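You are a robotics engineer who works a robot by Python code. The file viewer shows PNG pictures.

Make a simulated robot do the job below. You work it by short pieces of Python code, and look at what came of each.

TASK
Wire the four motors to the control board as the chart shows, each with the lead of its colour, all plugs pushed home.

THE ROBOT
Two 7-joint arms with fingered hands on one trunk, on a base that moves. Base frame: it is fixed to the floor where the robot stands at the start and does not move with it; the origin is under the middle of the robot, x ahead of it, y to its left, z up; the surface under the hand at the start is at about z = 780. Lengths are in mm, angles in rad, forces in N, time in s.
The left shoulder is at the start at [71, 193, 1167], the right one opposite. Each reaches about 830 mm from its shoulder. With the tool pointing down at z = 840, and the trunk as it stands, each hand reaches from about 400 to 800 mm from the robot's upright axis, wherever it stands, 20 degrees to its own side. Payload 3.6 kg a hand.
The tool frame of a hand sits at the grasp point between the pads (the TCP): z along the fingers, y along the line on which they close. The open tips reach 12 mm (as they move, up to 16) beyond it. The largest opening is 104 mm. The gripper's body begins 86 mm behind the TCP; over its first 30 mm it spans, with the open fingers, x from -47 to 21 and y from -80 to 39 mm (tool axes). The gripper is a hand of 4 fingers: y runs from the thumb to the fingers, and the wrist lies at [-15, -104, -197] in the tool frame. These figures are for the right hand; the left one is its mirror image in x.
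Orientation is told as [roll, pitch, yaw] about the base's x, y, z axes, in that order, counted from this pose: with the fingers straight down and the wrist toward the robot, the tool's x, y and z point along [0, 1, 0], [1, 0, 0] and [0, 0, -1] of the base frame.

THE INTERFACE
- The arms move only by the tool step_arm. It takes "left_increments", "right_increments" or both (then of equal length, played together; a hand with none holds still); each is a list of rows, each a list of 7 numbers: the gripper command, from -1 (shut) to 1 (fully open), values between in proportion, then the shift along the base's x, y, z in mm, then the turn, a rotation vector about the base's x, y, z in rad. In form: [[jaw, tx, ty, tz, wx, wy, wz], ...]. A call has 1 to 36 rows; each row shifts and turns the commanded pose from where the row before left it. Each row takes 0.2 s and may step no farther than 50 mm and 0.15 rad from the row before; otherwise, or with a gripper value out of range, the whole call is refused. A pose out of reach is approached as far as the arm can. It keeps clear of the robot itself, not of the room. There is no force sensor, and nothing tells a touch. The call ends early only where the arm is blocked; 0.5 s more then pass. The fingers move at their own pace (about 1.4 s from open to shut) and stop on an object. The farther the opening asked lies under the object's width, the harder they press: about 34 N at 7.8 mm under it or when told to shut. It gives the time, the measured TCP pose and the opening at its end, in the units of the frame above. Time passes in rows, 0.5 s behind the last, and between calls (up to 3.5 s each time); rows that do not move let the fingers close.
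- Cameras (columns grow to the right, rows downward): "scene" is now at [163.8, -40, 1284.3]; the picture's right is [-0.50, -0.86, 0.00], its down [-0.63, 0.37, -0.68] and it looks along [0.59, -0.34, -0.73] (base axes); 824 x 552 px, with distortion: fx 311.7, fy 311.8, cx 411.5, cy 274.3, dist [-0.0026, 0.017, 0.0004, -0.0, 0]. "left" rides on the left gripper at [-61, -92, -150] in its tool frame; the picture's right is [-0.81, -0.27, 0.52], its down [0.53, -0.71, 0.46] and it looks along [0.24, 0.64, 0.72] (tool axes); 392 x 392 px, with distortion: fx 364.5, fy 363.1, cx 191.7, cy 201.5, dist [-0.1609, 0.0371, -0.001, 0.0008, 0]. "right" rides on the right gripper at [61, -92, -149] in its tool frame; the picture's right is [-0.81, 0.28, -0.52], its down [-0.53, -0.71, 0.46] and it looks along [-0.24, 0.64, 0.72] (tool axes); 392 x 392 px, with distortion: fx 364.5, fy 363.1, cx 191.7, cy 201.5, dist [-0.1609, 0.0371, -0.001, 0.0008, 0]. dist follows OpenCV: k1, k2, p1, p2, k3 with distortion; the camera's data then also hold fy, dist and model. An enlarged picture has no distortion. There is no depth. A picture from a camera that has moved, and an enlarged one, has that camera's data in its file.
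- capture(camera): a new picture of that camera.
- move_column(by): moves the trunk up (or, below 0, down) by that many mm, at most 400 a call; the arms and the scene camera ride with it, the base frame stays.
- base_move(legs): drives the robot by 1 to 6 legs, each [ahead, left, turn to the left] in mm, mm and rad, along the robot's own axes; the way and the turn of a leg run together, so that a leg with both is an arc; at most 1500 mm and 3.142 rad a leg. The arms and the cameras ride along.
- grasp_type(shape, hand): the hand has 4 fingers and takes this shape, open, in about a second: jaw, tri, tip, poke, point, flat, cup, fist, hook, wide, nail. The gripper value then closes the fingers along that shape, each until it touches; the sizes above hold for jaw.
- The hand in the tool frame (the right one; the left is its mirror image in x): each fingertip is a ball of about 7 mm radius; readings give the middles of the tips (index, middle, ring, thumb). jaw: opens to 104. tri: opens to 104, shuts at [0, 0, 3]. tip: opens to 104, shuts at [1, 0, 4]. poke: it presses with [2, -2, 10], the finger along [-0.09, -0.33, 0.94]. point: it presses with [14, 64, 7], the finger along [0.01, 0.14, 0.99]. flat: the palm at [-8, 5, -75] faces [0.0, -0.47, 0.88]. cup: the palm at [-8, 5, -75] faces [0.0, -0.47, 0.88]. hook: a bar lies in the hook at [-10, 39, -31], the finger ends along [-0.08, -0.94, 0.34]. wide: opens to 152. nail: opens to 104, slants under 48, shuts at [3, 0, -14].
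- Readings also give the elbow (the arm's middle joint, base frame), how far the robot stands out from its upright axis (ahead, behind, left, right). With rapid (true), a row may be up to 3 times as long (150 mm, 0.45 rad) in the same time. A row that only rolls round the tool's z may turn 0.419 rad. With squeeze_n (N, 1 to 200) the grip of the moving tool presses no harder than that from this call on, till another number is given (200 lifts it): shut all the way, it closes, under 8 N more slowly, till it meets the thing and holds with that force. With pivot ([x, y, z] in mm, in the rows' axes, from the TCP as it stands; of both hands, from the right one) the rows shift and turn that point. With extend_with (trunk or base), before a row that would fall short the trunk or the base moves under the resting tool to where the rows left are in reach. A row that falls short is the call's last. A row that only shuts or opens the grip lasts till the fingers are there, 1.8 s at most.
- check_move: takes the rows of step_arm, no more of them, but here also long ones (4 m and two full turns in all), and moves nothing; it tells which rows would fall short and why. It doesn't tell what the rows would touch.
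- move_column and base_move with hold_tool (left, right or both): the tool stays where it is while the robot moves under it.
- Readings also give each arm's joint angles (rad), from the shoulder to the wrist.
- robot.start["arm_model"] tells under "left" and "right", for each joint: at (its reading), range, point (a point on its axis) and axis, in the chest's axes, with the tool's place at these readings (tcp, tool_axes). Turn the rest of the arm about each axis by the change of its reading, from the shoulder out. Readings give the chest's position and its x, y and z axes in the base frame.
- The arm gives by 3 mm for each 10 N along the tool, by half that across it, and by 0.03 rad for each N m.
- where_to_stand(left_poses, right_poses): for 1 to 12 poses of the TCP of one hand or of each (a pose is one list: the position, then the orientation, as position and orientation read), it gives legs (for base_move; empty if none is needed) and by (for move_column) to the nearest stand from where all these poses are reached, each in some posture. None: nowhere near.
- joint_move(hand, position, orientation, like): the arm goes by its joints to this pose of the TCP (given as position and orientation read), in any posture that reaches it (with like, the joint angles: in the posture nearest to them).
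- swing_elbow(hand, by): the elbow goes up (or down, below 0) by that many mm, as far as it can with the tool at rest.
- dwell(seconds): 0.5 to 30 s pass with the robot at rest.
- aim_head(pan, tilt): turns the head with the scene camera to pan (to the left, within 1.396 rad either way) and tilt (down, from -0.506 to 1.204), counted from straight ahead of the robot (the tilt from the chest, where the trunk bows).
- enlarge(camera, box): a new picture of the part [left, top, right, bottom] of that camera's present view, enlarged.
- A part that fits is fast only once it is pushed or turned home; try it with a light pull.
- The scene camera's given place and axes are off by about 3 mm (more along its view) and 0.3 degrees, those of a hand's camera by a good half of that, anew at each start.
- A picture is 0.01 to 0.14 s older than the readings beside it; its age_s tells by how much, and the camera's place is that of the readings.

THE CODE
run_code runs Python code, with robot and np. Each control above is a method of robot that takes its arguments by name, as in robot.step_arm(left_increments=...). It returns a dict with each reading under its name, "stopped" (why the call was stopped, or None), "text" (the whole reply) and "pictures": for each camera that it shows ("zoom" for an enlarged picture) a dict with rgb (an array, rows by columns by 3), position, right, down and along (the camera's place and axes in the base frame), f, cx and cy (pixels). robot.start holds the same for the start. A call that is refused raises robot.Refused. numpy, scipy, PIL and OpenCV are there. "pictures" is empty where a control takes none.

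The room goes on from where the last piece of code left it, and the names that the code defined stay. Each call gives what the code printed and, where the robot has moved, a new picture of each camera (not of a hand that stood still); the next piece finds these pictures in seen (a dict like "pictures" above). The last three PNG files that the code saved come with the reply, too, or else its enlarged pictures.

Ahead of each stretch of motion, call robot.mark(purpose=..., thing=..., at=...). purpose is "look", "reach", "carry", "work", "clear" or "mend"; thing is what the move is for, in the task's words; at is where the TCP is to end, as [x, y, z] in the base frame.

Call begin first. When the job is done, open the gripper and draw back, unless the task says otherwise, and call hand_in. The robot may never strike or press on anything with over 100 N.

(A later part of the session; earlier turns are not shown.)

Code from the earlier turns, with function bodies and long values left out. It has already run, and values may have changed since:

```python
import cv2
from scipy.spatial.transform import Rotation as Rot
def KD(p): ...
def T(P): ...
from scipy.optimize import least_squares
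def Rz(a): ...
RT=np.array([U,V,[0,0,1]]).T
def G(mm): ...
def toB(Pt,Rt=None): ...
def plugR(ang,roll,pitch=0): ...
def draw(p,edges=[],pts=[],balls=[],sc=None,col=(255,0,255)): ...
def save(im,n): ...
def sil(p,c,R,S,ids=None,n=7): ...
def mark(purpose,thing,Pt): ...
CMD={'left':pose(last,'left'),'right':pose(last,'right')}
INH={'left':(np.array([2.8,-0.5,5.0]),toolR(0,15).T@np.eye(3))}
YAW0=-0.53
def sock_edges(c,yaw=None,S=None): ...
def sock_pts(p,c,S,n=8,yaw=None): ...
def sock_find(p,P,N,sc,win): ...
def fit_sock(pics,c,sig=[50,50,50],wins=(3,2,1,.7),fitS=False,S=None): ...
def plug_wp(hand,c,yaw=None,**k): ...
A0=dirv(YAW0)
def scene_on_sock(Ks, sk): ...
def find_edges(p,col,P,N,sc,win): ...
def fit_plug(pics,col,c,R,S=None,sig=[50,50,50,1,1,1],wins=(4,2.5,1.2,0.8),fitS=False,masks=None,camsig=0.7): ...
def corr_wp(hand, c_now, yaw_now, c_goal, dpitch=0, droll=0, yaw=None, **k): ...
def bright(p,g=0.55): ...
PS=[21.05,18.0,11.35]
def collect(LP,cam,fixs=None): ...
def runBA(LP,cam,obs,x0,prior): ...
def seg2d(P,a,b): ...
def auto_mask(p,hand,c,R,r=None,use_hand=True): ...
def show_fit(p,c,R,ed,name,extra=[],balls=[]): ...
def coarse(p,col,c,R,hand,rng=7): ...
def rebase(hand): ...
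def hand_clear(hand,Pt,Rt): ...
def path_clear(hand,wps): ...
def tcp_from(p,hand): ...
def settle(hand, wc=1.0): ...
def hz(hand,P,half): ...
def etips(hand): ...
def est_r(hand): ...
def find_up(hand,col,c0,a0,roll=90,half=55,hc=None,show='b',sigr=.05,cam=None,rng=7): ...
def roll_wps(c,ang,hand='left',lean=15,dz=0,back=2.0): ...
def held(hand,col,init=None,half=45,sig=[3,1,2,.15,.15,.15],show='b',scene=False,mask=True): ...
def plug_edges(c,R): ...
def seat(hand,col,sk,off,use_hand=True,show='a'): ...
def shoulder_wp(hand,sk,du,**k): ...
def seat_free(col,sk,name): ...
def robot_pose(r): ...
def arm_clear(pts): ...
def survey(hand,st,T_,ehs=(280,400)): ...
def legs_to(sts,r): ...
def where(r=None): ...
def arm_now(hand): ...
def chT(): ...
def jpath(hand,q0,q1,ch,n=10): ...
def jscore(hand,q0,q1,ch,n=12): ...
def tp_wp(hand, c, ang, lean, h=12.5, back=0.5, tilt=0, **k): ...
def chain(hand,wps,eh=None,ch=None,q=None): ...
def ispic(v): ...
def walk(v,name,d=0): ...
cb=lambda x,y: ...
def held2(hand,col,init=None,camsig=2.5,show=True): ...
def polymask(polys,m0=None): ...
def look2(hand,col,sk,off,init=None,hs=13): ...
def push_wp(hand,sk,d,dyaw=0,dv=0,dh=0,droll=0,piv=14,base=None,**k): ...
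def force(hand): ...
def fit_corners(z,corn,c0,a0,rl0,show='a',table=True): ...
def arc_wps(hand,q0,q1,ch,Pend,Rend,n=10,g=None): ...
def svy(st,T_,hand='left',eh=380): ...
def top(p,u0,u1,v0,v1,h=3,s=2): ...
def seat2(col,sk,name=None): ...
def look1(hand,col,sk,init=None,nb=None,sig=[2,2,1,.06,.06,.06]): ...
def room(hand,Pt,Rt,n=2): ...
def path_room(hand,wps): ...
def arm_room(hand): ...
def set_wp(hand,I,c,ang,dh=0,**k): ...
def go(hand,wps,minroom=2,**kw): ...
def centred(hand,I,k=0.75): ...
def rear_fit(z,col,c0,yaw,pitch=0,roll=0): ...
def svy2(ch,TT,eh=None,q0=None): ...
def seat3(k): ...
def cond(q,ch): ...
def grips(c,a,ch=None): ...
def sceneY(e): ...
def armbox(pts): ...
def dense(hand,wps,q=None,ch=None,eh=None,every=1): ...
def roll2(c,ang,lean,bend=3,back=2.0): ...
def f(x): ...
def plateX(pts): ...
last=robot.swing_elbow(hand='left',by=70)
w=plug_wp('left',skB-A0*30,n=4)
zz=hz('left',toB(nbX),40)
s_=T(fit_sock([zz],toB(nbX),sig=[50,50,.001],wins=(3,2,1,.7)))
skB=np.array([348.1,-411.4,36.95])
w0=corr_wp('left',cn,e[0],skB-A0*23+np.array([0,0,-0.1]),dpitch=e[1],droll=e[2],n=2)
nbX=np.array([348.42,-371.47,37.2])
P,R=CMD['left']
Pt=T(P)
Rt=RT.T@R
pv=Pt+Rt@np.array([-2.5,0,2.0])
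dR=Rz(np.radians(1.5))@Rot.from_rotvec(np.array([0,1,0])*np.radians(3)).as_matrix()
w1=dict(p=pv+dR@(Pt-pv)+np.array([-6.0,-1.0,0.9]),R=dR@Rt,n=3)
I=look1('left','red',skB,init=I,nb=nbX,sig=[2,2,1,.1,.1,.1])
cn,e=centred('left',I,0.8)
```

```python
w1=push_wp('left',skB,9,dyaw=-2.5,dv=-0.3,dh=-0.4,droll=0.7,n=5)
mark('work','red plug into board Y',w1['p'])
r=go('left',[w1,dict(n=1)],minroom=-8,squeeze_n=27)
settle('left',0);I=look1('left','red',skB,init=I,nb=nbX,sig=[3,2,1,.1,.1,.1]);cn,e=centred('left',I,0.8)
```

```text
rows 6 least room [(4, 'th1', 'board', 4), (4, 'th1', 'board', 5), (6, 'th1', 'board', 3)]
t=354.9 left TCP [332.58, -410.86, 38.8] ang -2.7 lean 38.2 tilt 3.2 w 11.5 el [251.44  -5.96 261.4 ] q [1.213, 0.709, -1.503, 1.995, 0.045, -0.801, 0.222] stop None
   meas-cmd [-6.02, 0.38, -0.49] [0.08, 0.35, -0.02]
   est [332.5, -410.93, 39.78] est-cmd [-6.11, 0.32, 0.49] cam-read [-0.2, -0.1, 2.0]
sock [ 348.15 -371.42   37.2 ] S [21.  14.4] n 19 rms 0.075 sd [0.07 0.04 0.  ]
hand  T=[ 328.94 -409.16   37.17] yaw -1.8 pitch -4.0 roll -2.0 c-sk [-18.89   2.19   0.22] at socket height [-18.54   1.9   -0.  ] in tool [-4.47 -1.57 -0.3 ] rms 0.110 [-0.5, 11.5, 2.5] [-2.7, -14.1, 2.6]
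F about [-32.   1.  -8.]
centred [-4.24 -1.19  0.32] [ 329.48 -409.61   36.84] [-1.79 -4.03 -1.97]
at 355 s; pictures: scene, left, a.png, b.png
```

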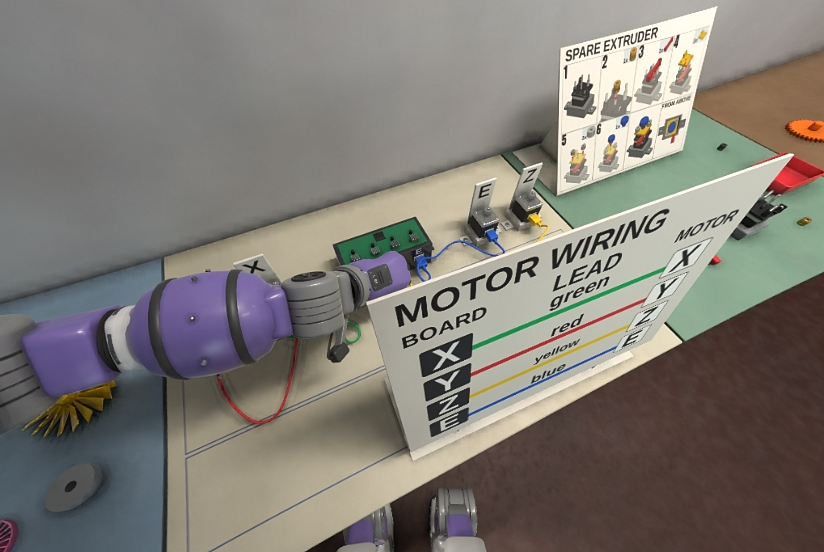

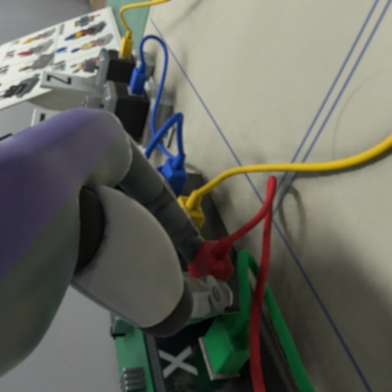

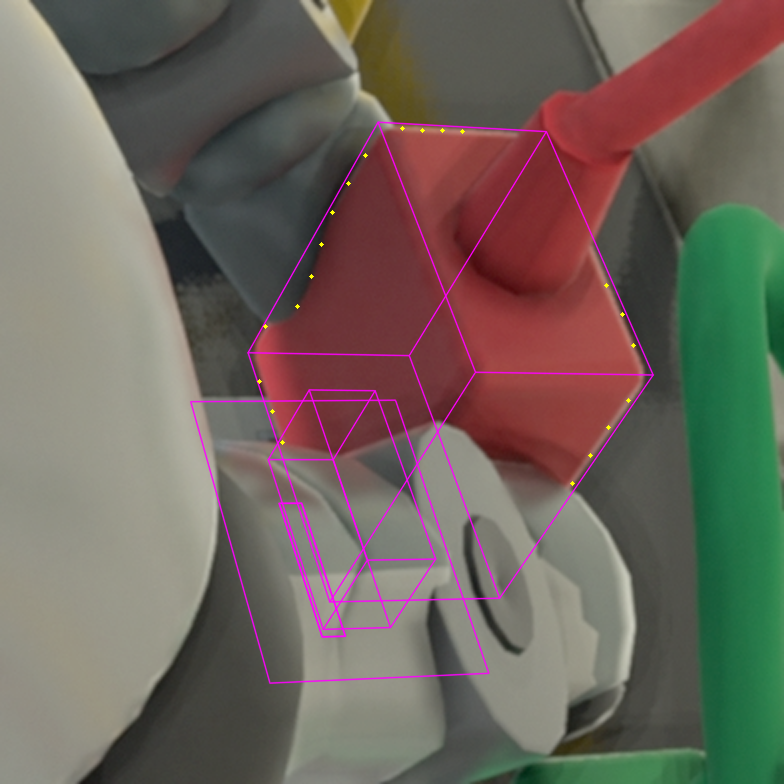

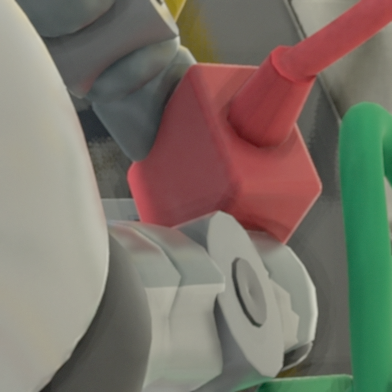

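```python
w0=push_wp('left',skB,0.5,dyaw=0,dv=0,dh=1.0,droll=1.2,n=2)
w1=push_wp('left',skB,4,dyaw=-1,dv=0.1,dh=-0.3,base=w0,n=3)
mark('work','red plug into board Y',w1['p'])
r=go('left',[w0,w1,dict(n=1)],minroom=-8,squeeze_n=27)
settle('left',0);I=look1('left','red',skB,init=I,nb=nbX,sig=[3,2,1,.1,.1,.1]);cn,e=centred('left',I,0.8)
```

```text
rows 6 least room [(-1, 'th1', 'board', 4), (-1, 'th1', 'board', 5), (0, 'th1', 'board', 3)]
t=356.3 left TCP [336.07, -409.37, 41.0] ang -4.4 lean 38.0 tilt 2.2 w 12.1 el [251.3   -6.67 265.6 ] q [1.236, 0.71, -1.515, 1.988, 0.08, -0.792, 0.197] stop None
   meas-cmd [-7.03, 1.95, 1.01] [-0.11, 0.56, 0.12]
   est [335.18, -410.35, 40.27] est-cmd [-7.92, 0.97, 0.28] cam-read [-1.8, -2.0, -1.5]
sock [ 348.6  -371.02   37.2 ] S [21.  14.4] n 19 rms 0.066 sd [0.07 0.04 0.  ]
hand  T=[ 330.46 -408.25   37.34] yaw -2.4 pitch -4.0 roll -0.8 c-sk [-17.82   2.69   0.39] at socket height [-17.22   2.17  -0.  ] in tool [-5.64 -1.7  -0.77] rms 0.105 [-1.5, 12.0, 4.4] [-2.1, -14.2, 3.1]
F about [-42.   5. -12.]
centred [-5.24 -1.06  0.29] [ 331.36 -409.02   36.77] [-2.39 -3.95 -0.78]
at 356 s; pictures: scene, a.png, b.png
```

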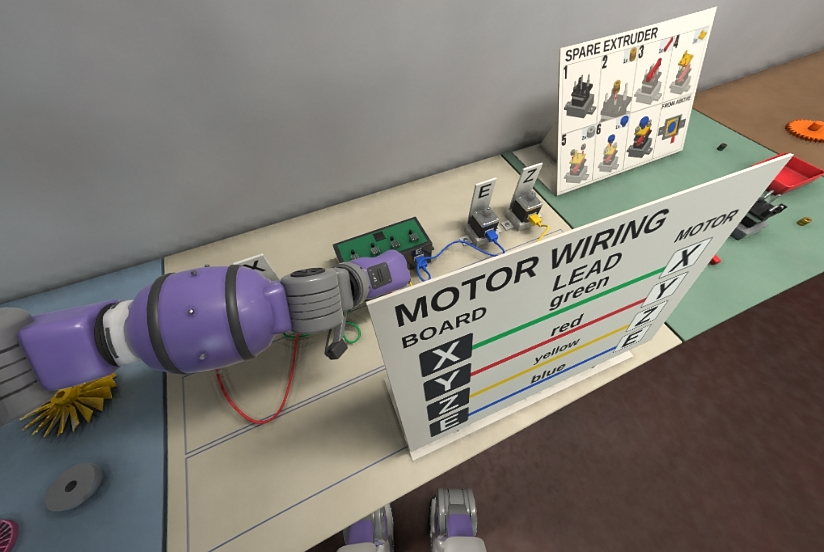

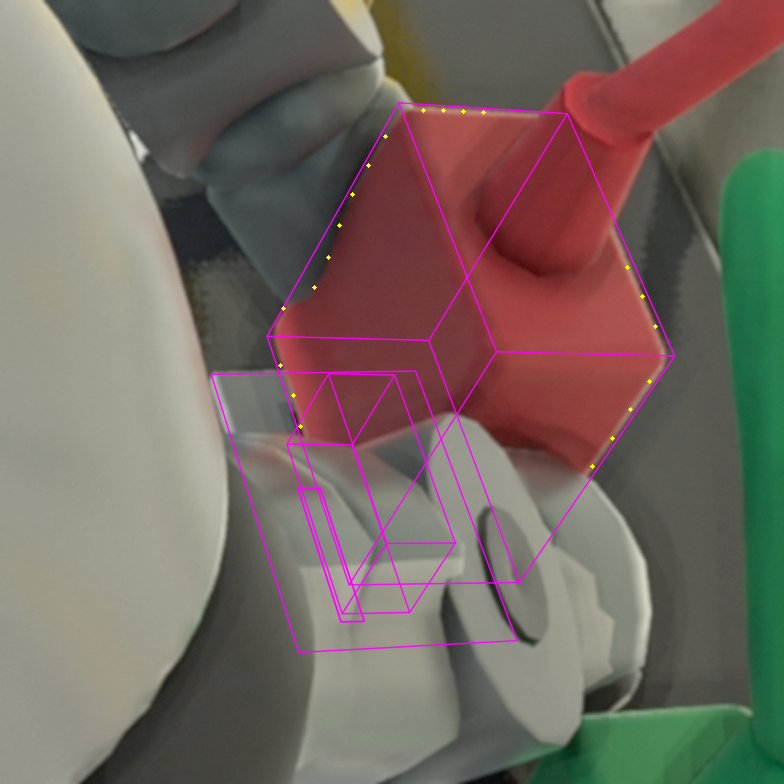

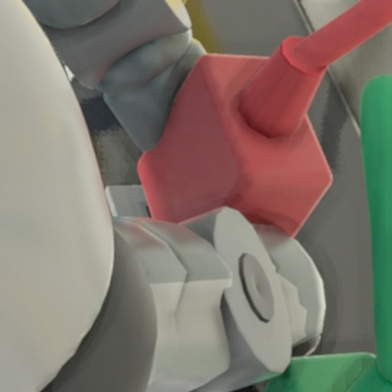

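```python
P,R=CMD['left'];Pt=T(P);Rt=RT.T@R;pv=skB+A0*(8-1.0)+np.array([0,0,0]);dR=Rz(np.radians(1.5))@Rot.from_rotvec(np.array([0,1,0])*np.radians(4)).as_matrix()
w0=dict(p=pv+dR@(Pt-pv),R=dR@Rt,n=3);print(w0['p']-Pt);w1=push_wp('left',skB,2.0,base=w0,n=2)
mark('work','red plug into board Y',w1['p'])
r=go('left',[dict(g=G(3),n=1),w0,w1,dict(n=1)],minroom=-8,squeeze_n=33)
settle('left',0);I=look1('left','red',skB,init=I,nb=nbX,sig=[3,2,1,.1,.1,.1]);cn,e=centred('left',I,0.8)
```

```text
[ 0.24 -0.31  0.83]
rows 7 least room [(-4, 'th1', 'board', 5), (-4, 'th1', 'board', 6), (-3, 'th1', 'board', 4)]
t=357.8 left TCP [334.95, -411.57, 40.4] ang -2.7 lean 34.1 tilt 2.5 w 11.1 el [258.8   -7.56 271.9 ] q [1.264, 0.71, -1.51, 1.979, 0.18, -0.792, 0.201] stop None
   meas-cmd [-10.39, 0.08, -0.42] [-0.05, 0.41, 0.12]
   est [334.98, -411.15, 41.58] est-cmd [-10.36, 0.5, 0.76] cam-read [0.1, 0.8, 2.4]
sock [ 347.87 -371.97   37.2 ] S [21.  14.4] n 18 rms 0.052 sd [0.06 0.04 0.  ]
hand  T=[ 329.83 -410.48   39.24] yaw 1.5 pitch 2.0 roll -1.1 c-sk [-17.72   1.42   2.29] at socket height [-14.6  -1.3  -0. ] in tool [-5.59 -0.37 -1.  ] rms 0.100 [-0.3, 12.1, 4.2] [-3.4, -13.0, 2.3]
F about [-57.   2. -13.]
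centred [-5.54 -0.27 -0.85] [ 329.95 -410.59   39.15] [ 1.55  2.01 -1.12]
at 358 s; pictures: scene, left, a.png, b.png
```

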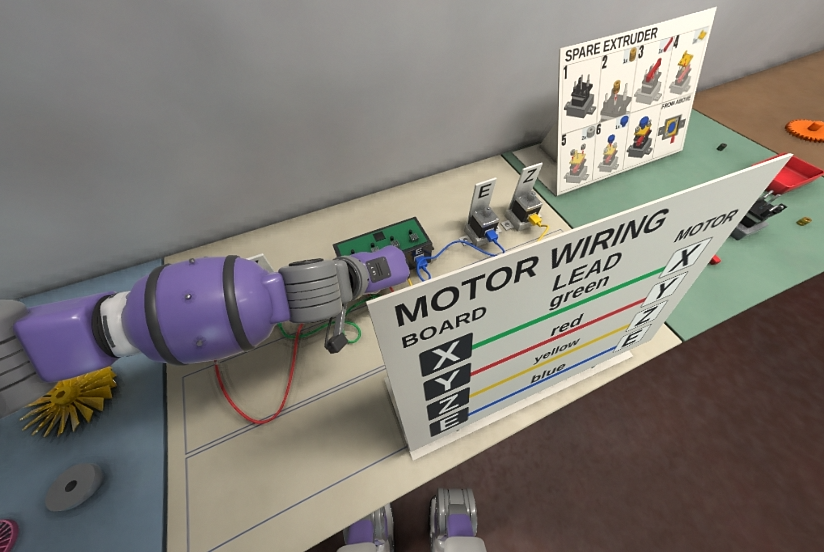

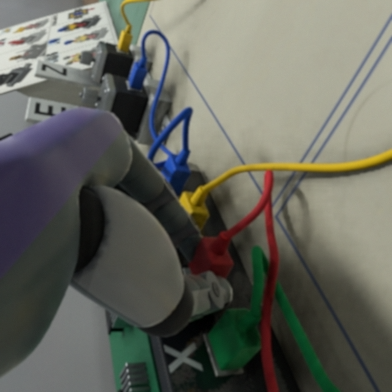

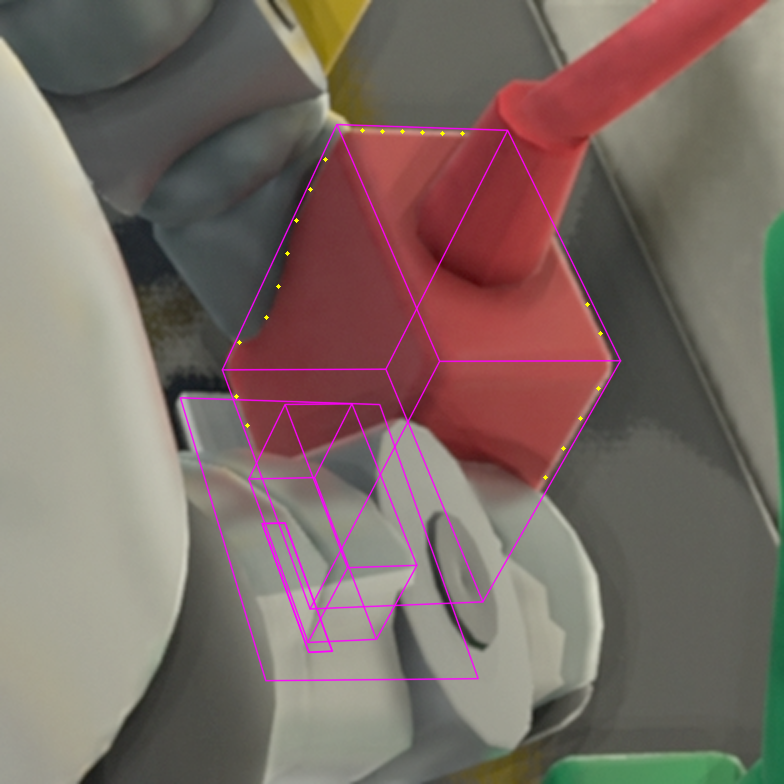

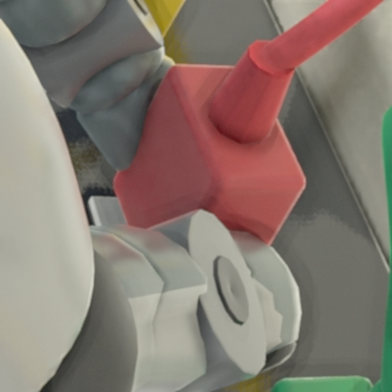

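```python
def depth_fit(hand,col,sk_,nb,d0=-14,y0=0,p0=0,r0=0,show='a',use_hand=True):
    zz=hz(hand,toB(nb),40);off=T(fit_sock([zz],toB(nb),sig=[50,50,.001],wins=(3,2,1,.7)))-nb;s=sk_+off
    def un(x):
        R=plugR(YAW0+x[1],x[3],x[2]);tipc=s+A0*(x[0]+20.3)/2+np.array([0,x[5],x[6]]);return toB(tipc-R[:,0]*((x[0]+20.3)/2-x[0])),RT@R,np.array(PS)+x[4]
    x=np.array([d0,y0,p0,r0,0.3,0,0.]);z=hz(hand,un(x)[0],42)
    for win in (2.5,2,1.2,.7,.5):
        c,R,S=un(x);P,N,ids,sc=sil(z,c,R,S);Ed=find_edges(z,col,P,N,sc,win);Ed[auto_mask(z,hand,c,R,est_r(hand),use_hand)(P)]=np.nan;ok=~np.isnan(Ed[:,0])
        def f(x):
            P,N,_,_=sil(z,*un(x),ids);e=((P-Ed)*N).sum(1)[ok]/sc/0.15;k=max(.8,win*1.2)
            return np.r_[k*np.sign(e)*np.sqrt(np.log1p((e/k)**2)),x[1]/5,x[2]/5,x[3]/4,(x[4]-.3)/.3,x[5]/.15,x[6]/.15]
        s_=least_squares(f,x);x=s_.x
    sd=np.sqrt(np.diag(np.linalg.inv(s_.jac.T@s_.jac)));print(col,'depth %.2f±%.2f yaw %.1f pitch %.1f roll %.1f size %+.2f play'%(x[0],sd[0],*x[1:5]),x[5:],ok.sum())
    if show: show_fit(z,*un(x)[:2],Ed,show,extra=sock_edges(toB(s+[0,0,.25])))
    return x
xr=depth_fit('left','red',skB,nbX,-15,2,2,-1,'a',use_hand=False)
xg=depth_fit('left','green',np.array([348.42,-371.47,36.95]),nbX,-12,0,0,0,'b')
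print(last['text'])
```

```text
sock [ 347.89 -372.01   37.2 ] S [21.  14.4] n 19 rms 0.073 sd [0.06 0.04 0.  ]
red depth -15.45±0.33 yaw 2.3 pitch 2.0 roll -0.4 size +0.32 play [ 0. -0.] 20
sock [ 347.9  -372.01   37.2 ] S [21.  14.4] n 19 rms 0.073 sd [0.06 0.04 0.  ]
green depth -11.61±0.30 yaw 1.7 pitch -0.7 roll -0.8 size +0.41 play [ 0.08 -0.04] 35
time_s: 357.8
left_position: [679.5, -327.7, 820.4]
left_orientation: [0.596, -0.044, -1.73]
left_grip_width: 11.1
left_shape: tip
left_fingertips: [[-0.3, 12.1, 4.2], [8.9, -1.6, -58.8], [24.9, -3.8, -65.5], [-3.4, -13.0, 2.3]]
left_joint angles: [1.264, 0.71, -1.51, 1.979, 0.18, -0.792, 0.201]
left_elbow: [636.8, 81.2, 1051.9]
right_position: [197.3, -675.1, 1110.7]
right_orientation: [-0.002, -0.001, -1.216]
right_grip_width: 27.8
right_shape: tip
right_fingertips: [[-0.3, 20.5, 4.5], [-9.1, -4.6, -47.1], [-25.2, -6.5, -55.1], [-0.3, -20.1, 2.8]]
right_joint angles: [1.656, 2.562, -1.124, 2.421, 1.499, -1.045, 0.794]
right_elbow: [-79.5, -413.6, 1306.8]
left joints allow a turn about the tool's z of: [4.014, -2.967]
trunk travel left (down, up): [-446.0, 90.0]
robot x, y, heading: [242.4, -139.7, -0.457]
stands out: [496.0, 260.0, 436.0, 554.0]
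chest position: [277.4, -159.8, 1223.1]
chest axes: [[0.8201, -0.4089, -0.4003], [0.4462, 0.8949, 0.0], [0.3582, -0.1786, 0.9164]]
head pan, tilt: [-0.052, 0.998]
at 358 s; pictures: a.png, b.png
```

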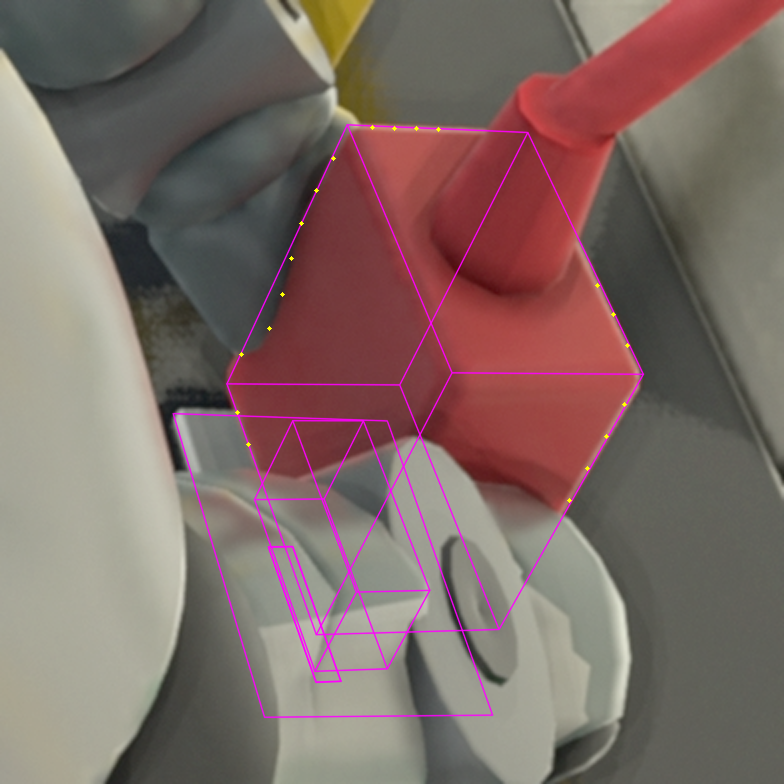

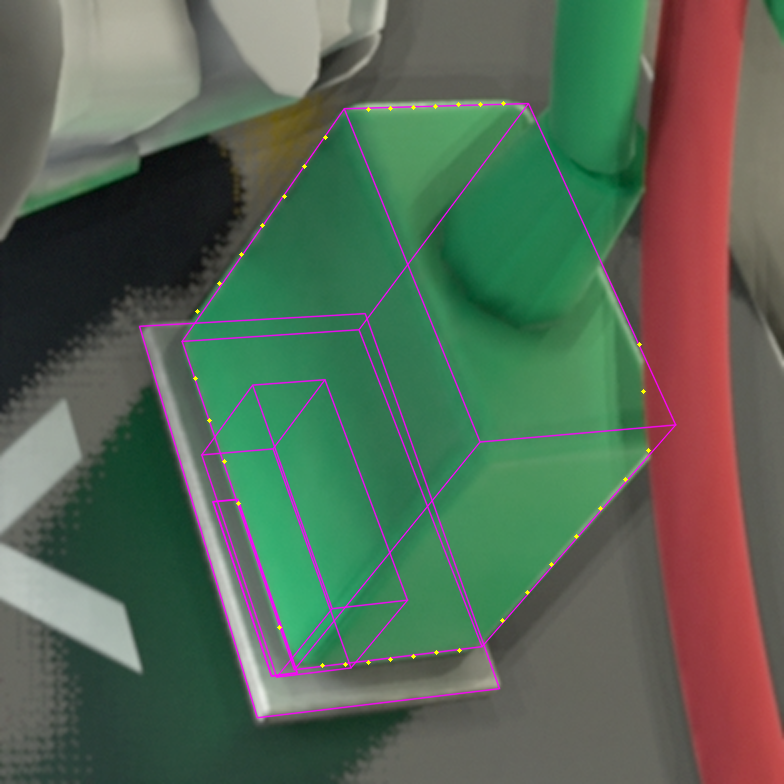

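```python
w1=push_wp('left',skB,0,dyaw=-2.5,dv=0.8,dh=-1.3,droll=0.3,n=4)
mark('work','red plug into board Y',w1['p'])
r=go('left',[w1,dict(n=1)],minroom=-8,squeeze_n=33)
settle('left',0);force('left');xr=depth_fit('left','red',skB,nbX,-14,0,0,0,'a',use_hand=False);print(last['left_fingertips'])
```

```text
rows 5 least room [(-5, 'th1', 'board', 3), (-5, 'th1', 'board', 4), (-4, 'th1', 'board', 0)]
t=358.9 left TCP [338.74, -410.05, 39.5] ang -5.1 lean 34.2 tilt 2.3 w 11.6 el [261.84  -8.01 275.8 ] q [1.288, 0.721, -1.529, 1.967, 0.218, -0.747, 0.159] stop None
   meas-cmd [-6.57, 1.31, -0.02] [-0.12, 0.34, 0.39]
   est [338.05, -410.11, 39.99] est-cmd [-7.26, 1.25, 0.47] cam-read [-1.4, -0.1, 1.0]
F about [-40.   7.  -9.]
sock [ 347.18 -370.72   37.2 ] S [21.  14.4] n 19 rms 0.039 sd [0.06 0.04 0.  ]
red depth -12.09±0.30 yaw 0.6 pitch -0.5 roll -1.1 size +0.16 play [ 0.01 -0.02] 20
[[-0.8, 12.3, 3.8], [8.9, -1.6, -58.8], [24.9, -3.8, -65.5], [-3.4, -13.0, 2.3]]
at 359 s; pictures: scene, a.png
```

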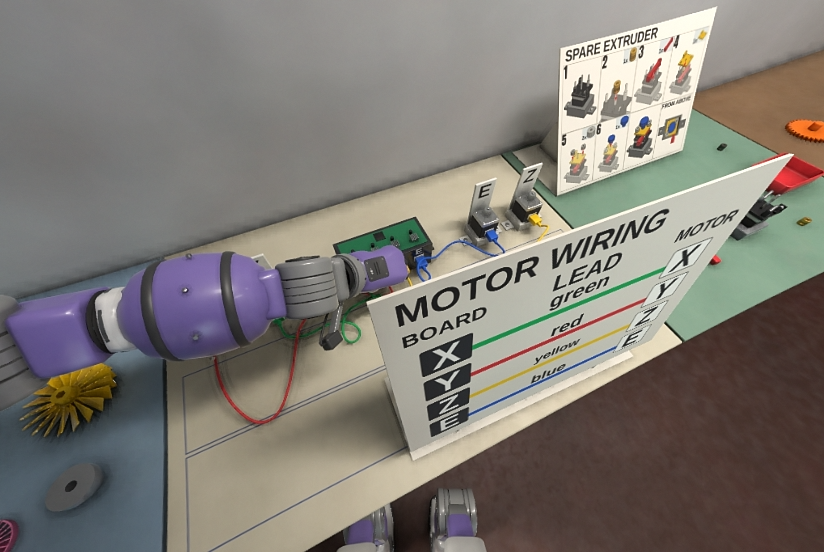

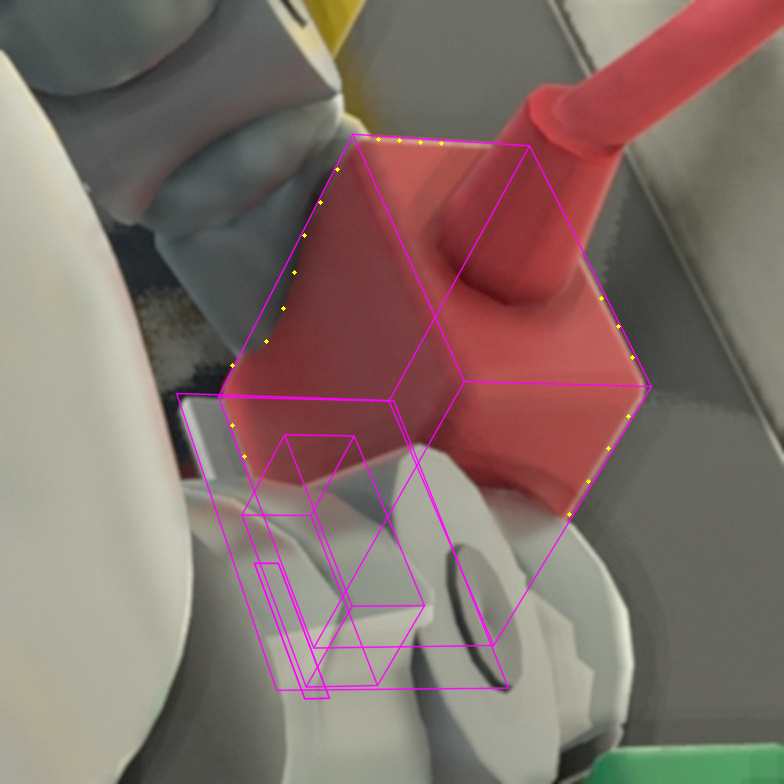

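```python
w1=push_wp('left',skB,2.2,dyaw=0,dv=0,dh=-0.2,n=3)
mark('work','red plug into board Y',w1['p'])
r=go('left',[w1,dict(n=1)],minroom=-10,squeeze_n=33)
settle('left',0);force('left');xr=depth_fit('left','red',skB,nbX,-12,0,0,0,'a',use_hand=False);print(last['left_fingertips'])
```

```text
rows 4 least room [(-7, 'th1', 'board', 2), (-7, 'th1', 'board', 3), (-6, 'th1', 'board', 1)]
t=359.8 left TCP [339.11, -409.72, 39.5] ang -5.1 lean 34.1 tilt 2.3 w 11.7 el [261.84  -8.01 275.8 ] q [1.29, 0.723, -1.529, 1.965, 0.222, -0.742, 0.159] stop None
   meas-cmd [-8.4, 1.66, 0.18] [-0.16, 0.46, 0.33]
   est [338.37, -409.39, 40.15] est-cmd [-9.14, 1.99, 0.83] cam-read [-1.5, 0.7, 1.3]
F about [-50.  11. -11.]
sock [ 347.48 -370.44   37.2 ] S [21.  14.4] n 18 rms 0.041 sd [0.06 0.04 0.  ]
red depth -12.25±0.30 yaw 0.5 pitch -0.5 roll -1.1 size +0.16 play [ 0.01 -0.01] 21
[[-0.8, 12.3, 3.8], [8.9, -1.6, -58.8], [24.9, -3.8, -65.5], [-3.4, -13.0, 2.3]]
at 360 s; pictures: scene, a.png
```

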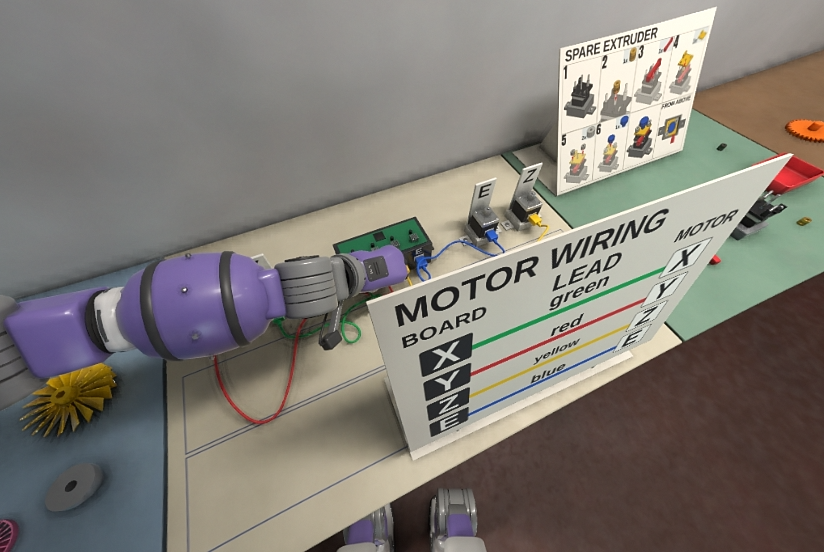

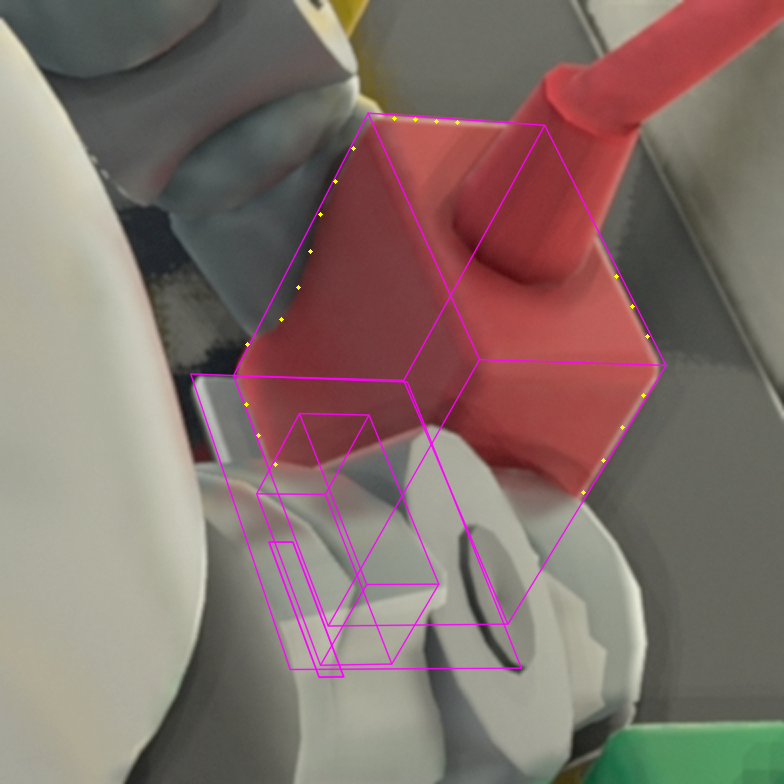

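```python
w1=push_wp('left',skB,-14,dyaw=3.5,dv=1.0,dh=0.3,n=5)
mark('work','light pull on red plug in board Y',w1['p'])
r=go('left',[w1,dict(n=1)],minroom=-10,squeeze_n=33)
settle('left',0);force('left');xr=depth_fit('left','red',skB,nbX,-12,0,0,0,'a',use_hand=False);print(last['left_fingertips'])
```

```text
rows 6 least room [(-4, 'th1', 'board', 0), (-1, 'th1', 'board', 1), (2, 'th1', 'board', 2)]
t=361.4 left TCP [335.6, -408.51, 38.5] ang -1.4 lean 34.5 tilt 2.2 w 11.6 el [252.75 -10.87 263.1 ] q [1.239, 0.705, -1.496, 1.99, 0.147, -0.829, 0.216] stop None
   meas-cmd [2.11, 0.92, -1.12] [-0.04, 0.04, 0.63]
   est [335.91, -408.21, 38.98] est-cmd [2.41, 1.22, -0.64] cam-read [0.6, 0.6, 1.0]
F about [13.  9.  1.]
sock [ 348.61 -371.07   37.2 ] S [21.  14.4] n 19 rms 0.037 sd [0.07 0.04 0.  ]
red depth -12.27±0.34 yaw -2.3 pitch -0.5 roll 5.0 size +0.29 play [-0.01  0.01] 21
[[-0.9, 14.7, 4.5], [8.9, -1.6, -58.8], [24.9, -3.8, -65.5], [2.5, -11.8, 1.7]]
at 361 s; pictures: scene, left, a.png
```

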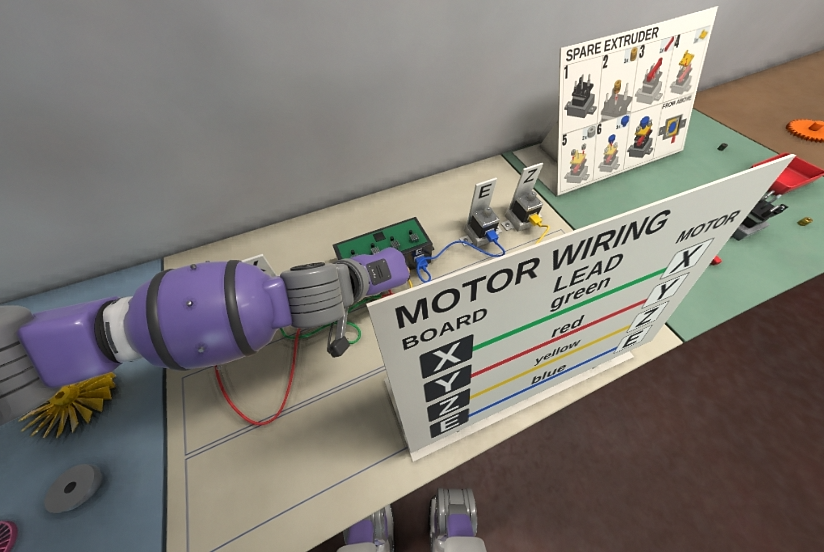

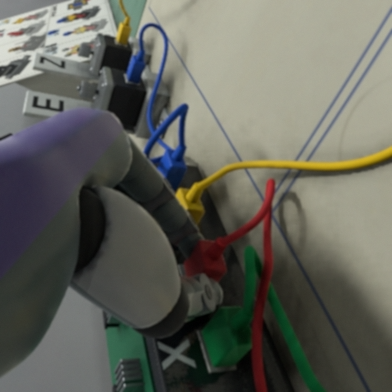

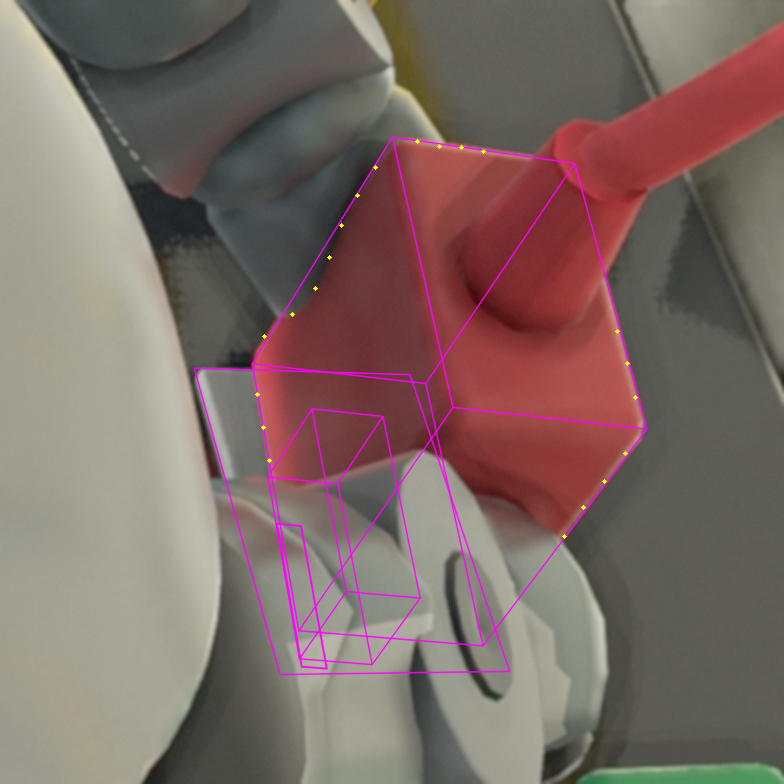

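```python
w1=push_wp('left',skB,5.5,dyaw=0,dv=-0.6,dh=0,droll=-1.5,n=3)
mark('work','square red plug in board Y',w1['p'])
r=go('left',[w1,dict(n=1)],minroom=-10,squeeze_n=33)
settle('left',0);force('left');xr=depth_fit('left','red',skB,nbX,-12,0,0,2,'a',use_hand=False);print(last['left_fingertips'])
```

```text
rows 4 least room [(3, 'th1', 'board', 2), (3, 'th1', 'board', 3), (5, 'th1', 'board', 1)]
t=362.2 left TCP [335.79, -408.39, 39.7] ang -0.6 lean 34.2 tilt 3.6 w 11.7 el [251.79  -9.04 260.7 ] q [1.227, 0.712, -1.485, 1.986, 0.134, -0.799, 0.227] stop None
   meas-cmd [-3.2, 1.62, 0.13] [0.04, 0.34, 0.5]
   est [335.48, -408.53, 39.68] est-cmd [-3.51, 1.49, 0.11] cam-read [-0.6, -0.3, -0.0]
F about [-19.   9.  -5.]
sock [ 347.62 -370.76   37.2 ] S [21.  14.4] n 19 rms 0.047 sd [0.07 0.04 0.  ]
red depth -12.31±0.33 yaw -1.8 pitch 0.8 roll 3.6 size +0.26 play [-0.    0.01] 21
[[0.0, 12.7, 3.9], [8.9, -1.6, -58.8], [24.9, -3.8, -65.5], [0.8, -12.1, 2.6]]
at 362 s; pictures: scene, a.png
```

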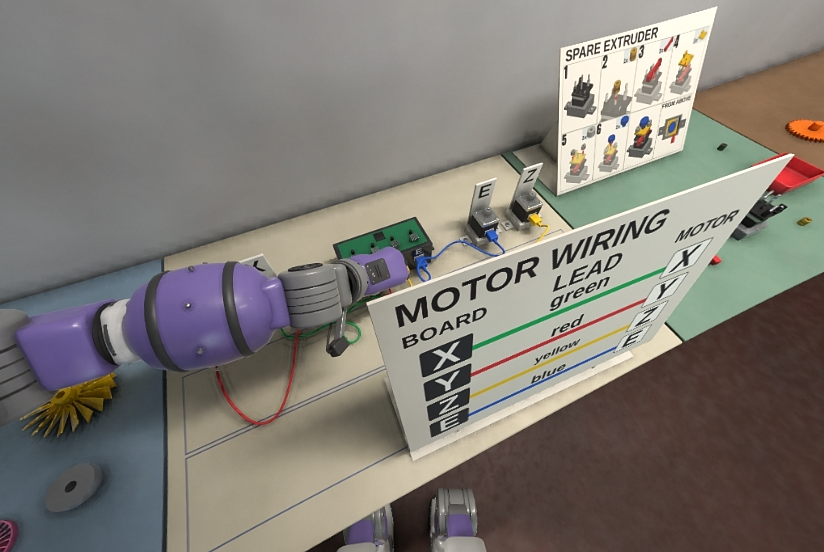

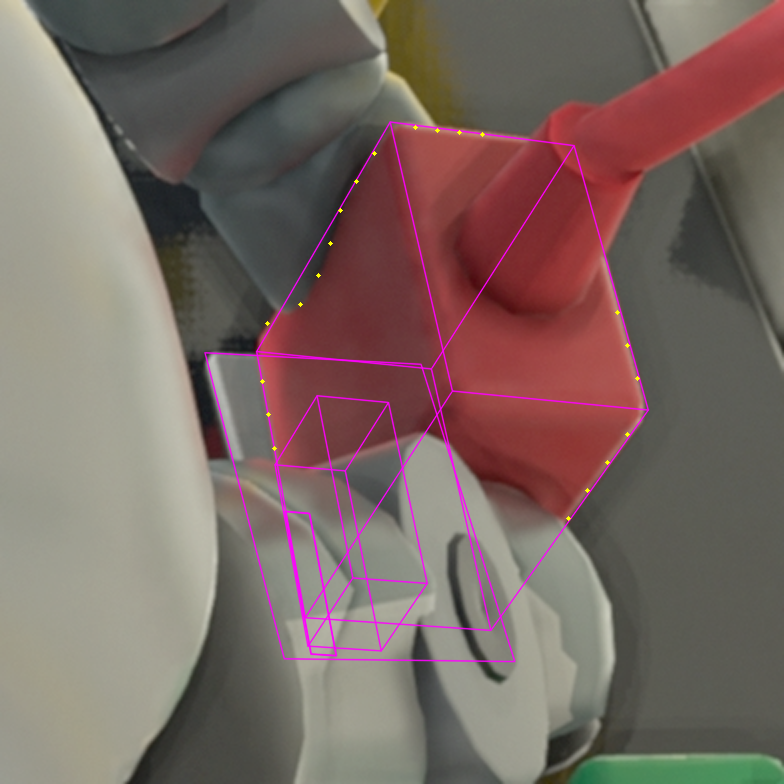

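```python
w1=push_wp('left',skB,-2.0,dyaw=0.5,dv=-0.9,dh=0,droll=-3,n=2)
mark('work','square red plug in board Y',w1['p'])
r=go('left',[w1,dict(n=1)],minroom=-10,squeeze_n=33)
mark('clear','red plug in board Y',T(CMD['left'][0])+np.array([-18,0,40.]))
r=go('left',[dict(d=np.array([-1.2,0,1.0]),g=G(21.5),n=1),dict(n=2),dict(d=np.array([-8,0,20.]),n=2),dict(d=np.array([-9,0,20.]),n=1),dict(n=1)],minroom=-10)
settle('left',1)
xr=depth_fit('left','red',skB,nbX,-12,0,0,1,'a')
xg=depth_fit('left','green',np.array([348.42,-371.47,36.95]),nbX,-12,0,0,0,'b')
```

```text
rows 3 least room [(4, 'th1', 'board', 0), (5, 'th1', 'board', 1), (5, 'th1', 'board', 2)]
t=362.9 left TCP [335.68, -408.3, 39.8] ang 1.8 lean 34.6 tilt 6.3 w 11.7 el [245.36   3.27 257.3 ] q [1.183, 0.73, -1.457, 1.99, 0.07, -0.757, 0.264] stop None
   meas-cmd [-1.3, 2.42, 0.3] [0.32, -0.08, 0.5]
rows 7 least room [(7, 'th1', 'board', 0), (7, 'th1', 'board', 1), (7, 'th1', 'board', 2)]
t=364.7 left TCP [317.89, -410.27, 80.0] ang 1.5 lean 34.8 tilt 6.4 w 22.7 el [253.72   4.06 271.8 ] q [1.241, 0.75, -1.459, 2.138, 0.124, -0.883, 0.264] stop None
   meas-cmd [-0.9, 0.45, -0.5] [0.25, -0.31, 0.18]
   est [317.73, -410.82, 80.92] est-cmd [-1.06, -0.1, 0.42] cam-read [-1.4, -1.2, 2.3]
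sock [ 348.42 -371.89   37.2 ] S [21.  14.4] n 18 rms 0.055 sd [0.06 0.04 0.  ]
red depth -13.09±0.25 yaw -1.3 pitch 1.7 roll 0.8 size +0.40 play [-0.1   0.09] 35
sock [ 348.42 -371.89   37.2 ] S [21.  14.4] n 18 rms 0.056 sd [0.06 0.04 0.  ]
green depth -12.16±0.30 yaw -0.0 pitch 0.8 roll -0.5 size +0.49 play [ 0.07 -0.03] 35
at 365 s; pictures: scene, left, a.png, b.png
```

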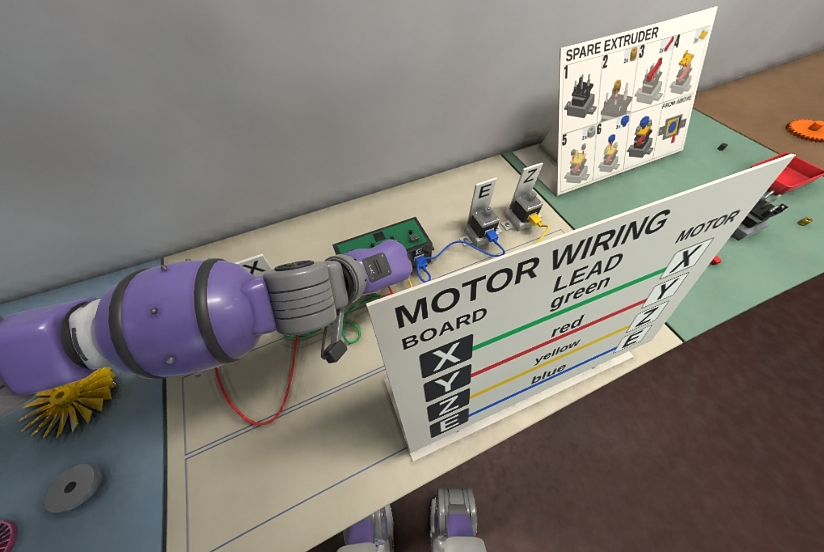

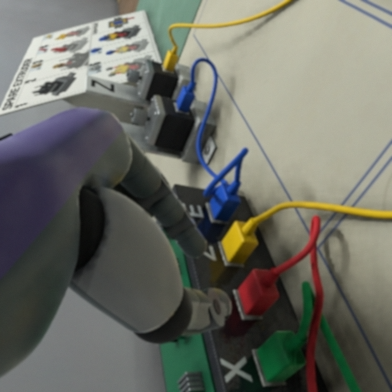

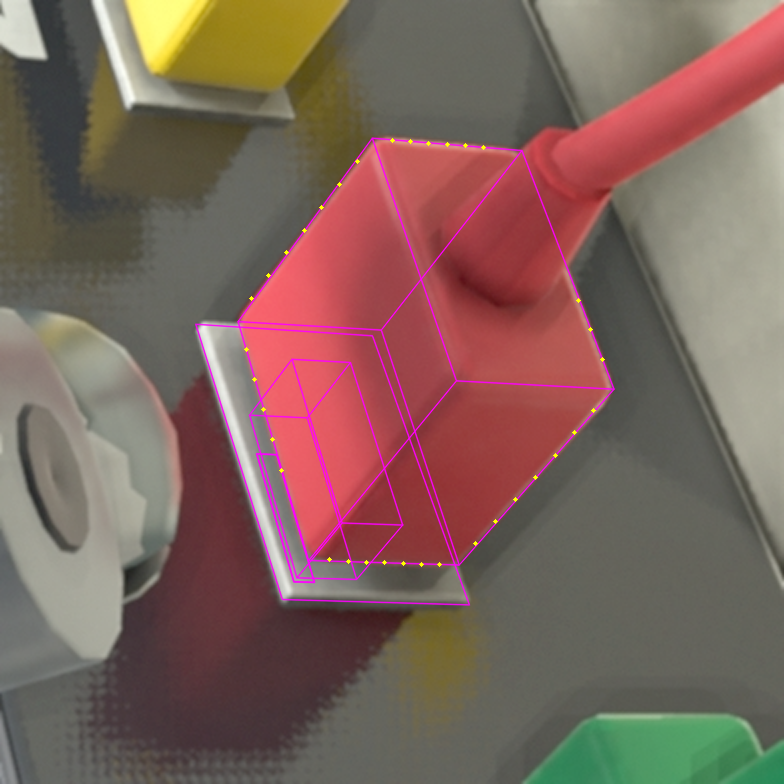

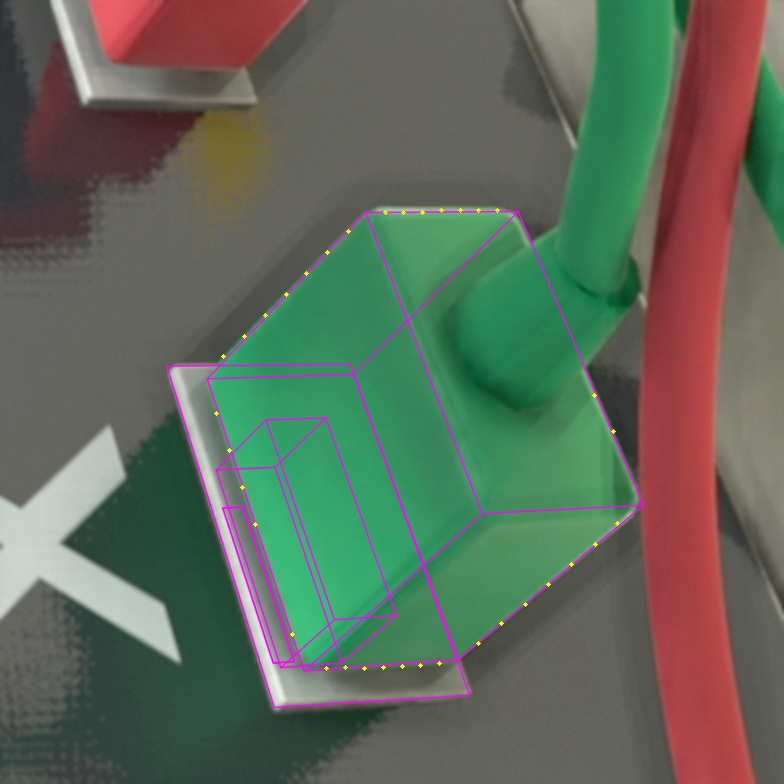

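```python
BS={'green':[348.42,-371.47],'red':[348.1,-411.4],'yellow':[347.8,-451.4],'blue':[347.5,-491.5]};ims=[]
for col,s in BS.items():
    s=np.array(s+[36.95]);x=depth_fit('left',col,s,s+[0,0,.25],-12,0,0,0,None);ims.append(bright(hz('left',toB(s-A0*8),34),.7))
save(np.vstack([np.hstack([cv2.resize(ims[i],(600,600),interpolation=cv2.INTER_CUBIC) for i in (0,1)]),np.hstack([cv2.resize(ims[i],(600,600),interpolation=cv2.INTER_CUBIC) for i in (2,3)])]),'a')
```

```text
sock [ 348.42 -371.89   37.2 ] S [21.  14.4] n 18 rms 0.055 sd [0.06 0.04 0.  ]
green depth -12.15±0.29 yaw 0.0 pitch 0.7 roll -0.6 size +0.50 play [ 0.07 -0.03] 35
sock [ 348.14 -412.05   37.2 ] S [21.  14.4] n 19 rms 0.056 sd [0.06 0.05 0.  ]
red depth -13.01±0.25 yaw -1.6 pitch 1.6 roll 0.8 size +0.43 play [-0.04  0.04] 35
sock [ 347.82 -452.19   37.2 ] S [21.  14.4] n 20 rms 0.100 sd [0.06 0.07 0.  ]
yellow depth -11.87±0.23 yaw -0.2 pitch -1.2 roll -0.7 size +0.49 play [-0.05  0.06] 32
sock [ 347.65 -492.57   37.2 ] S [21.  14.4] n 15 rms 0.093 sd [0.06 0.09 0.  ]
blue depth -12.02±0.23 yaw -2.4 pitch -1.4 roll 1.4 size +0.31 play [ 0.04 -0.05] 29
at 365 s; pictures: a.png
```

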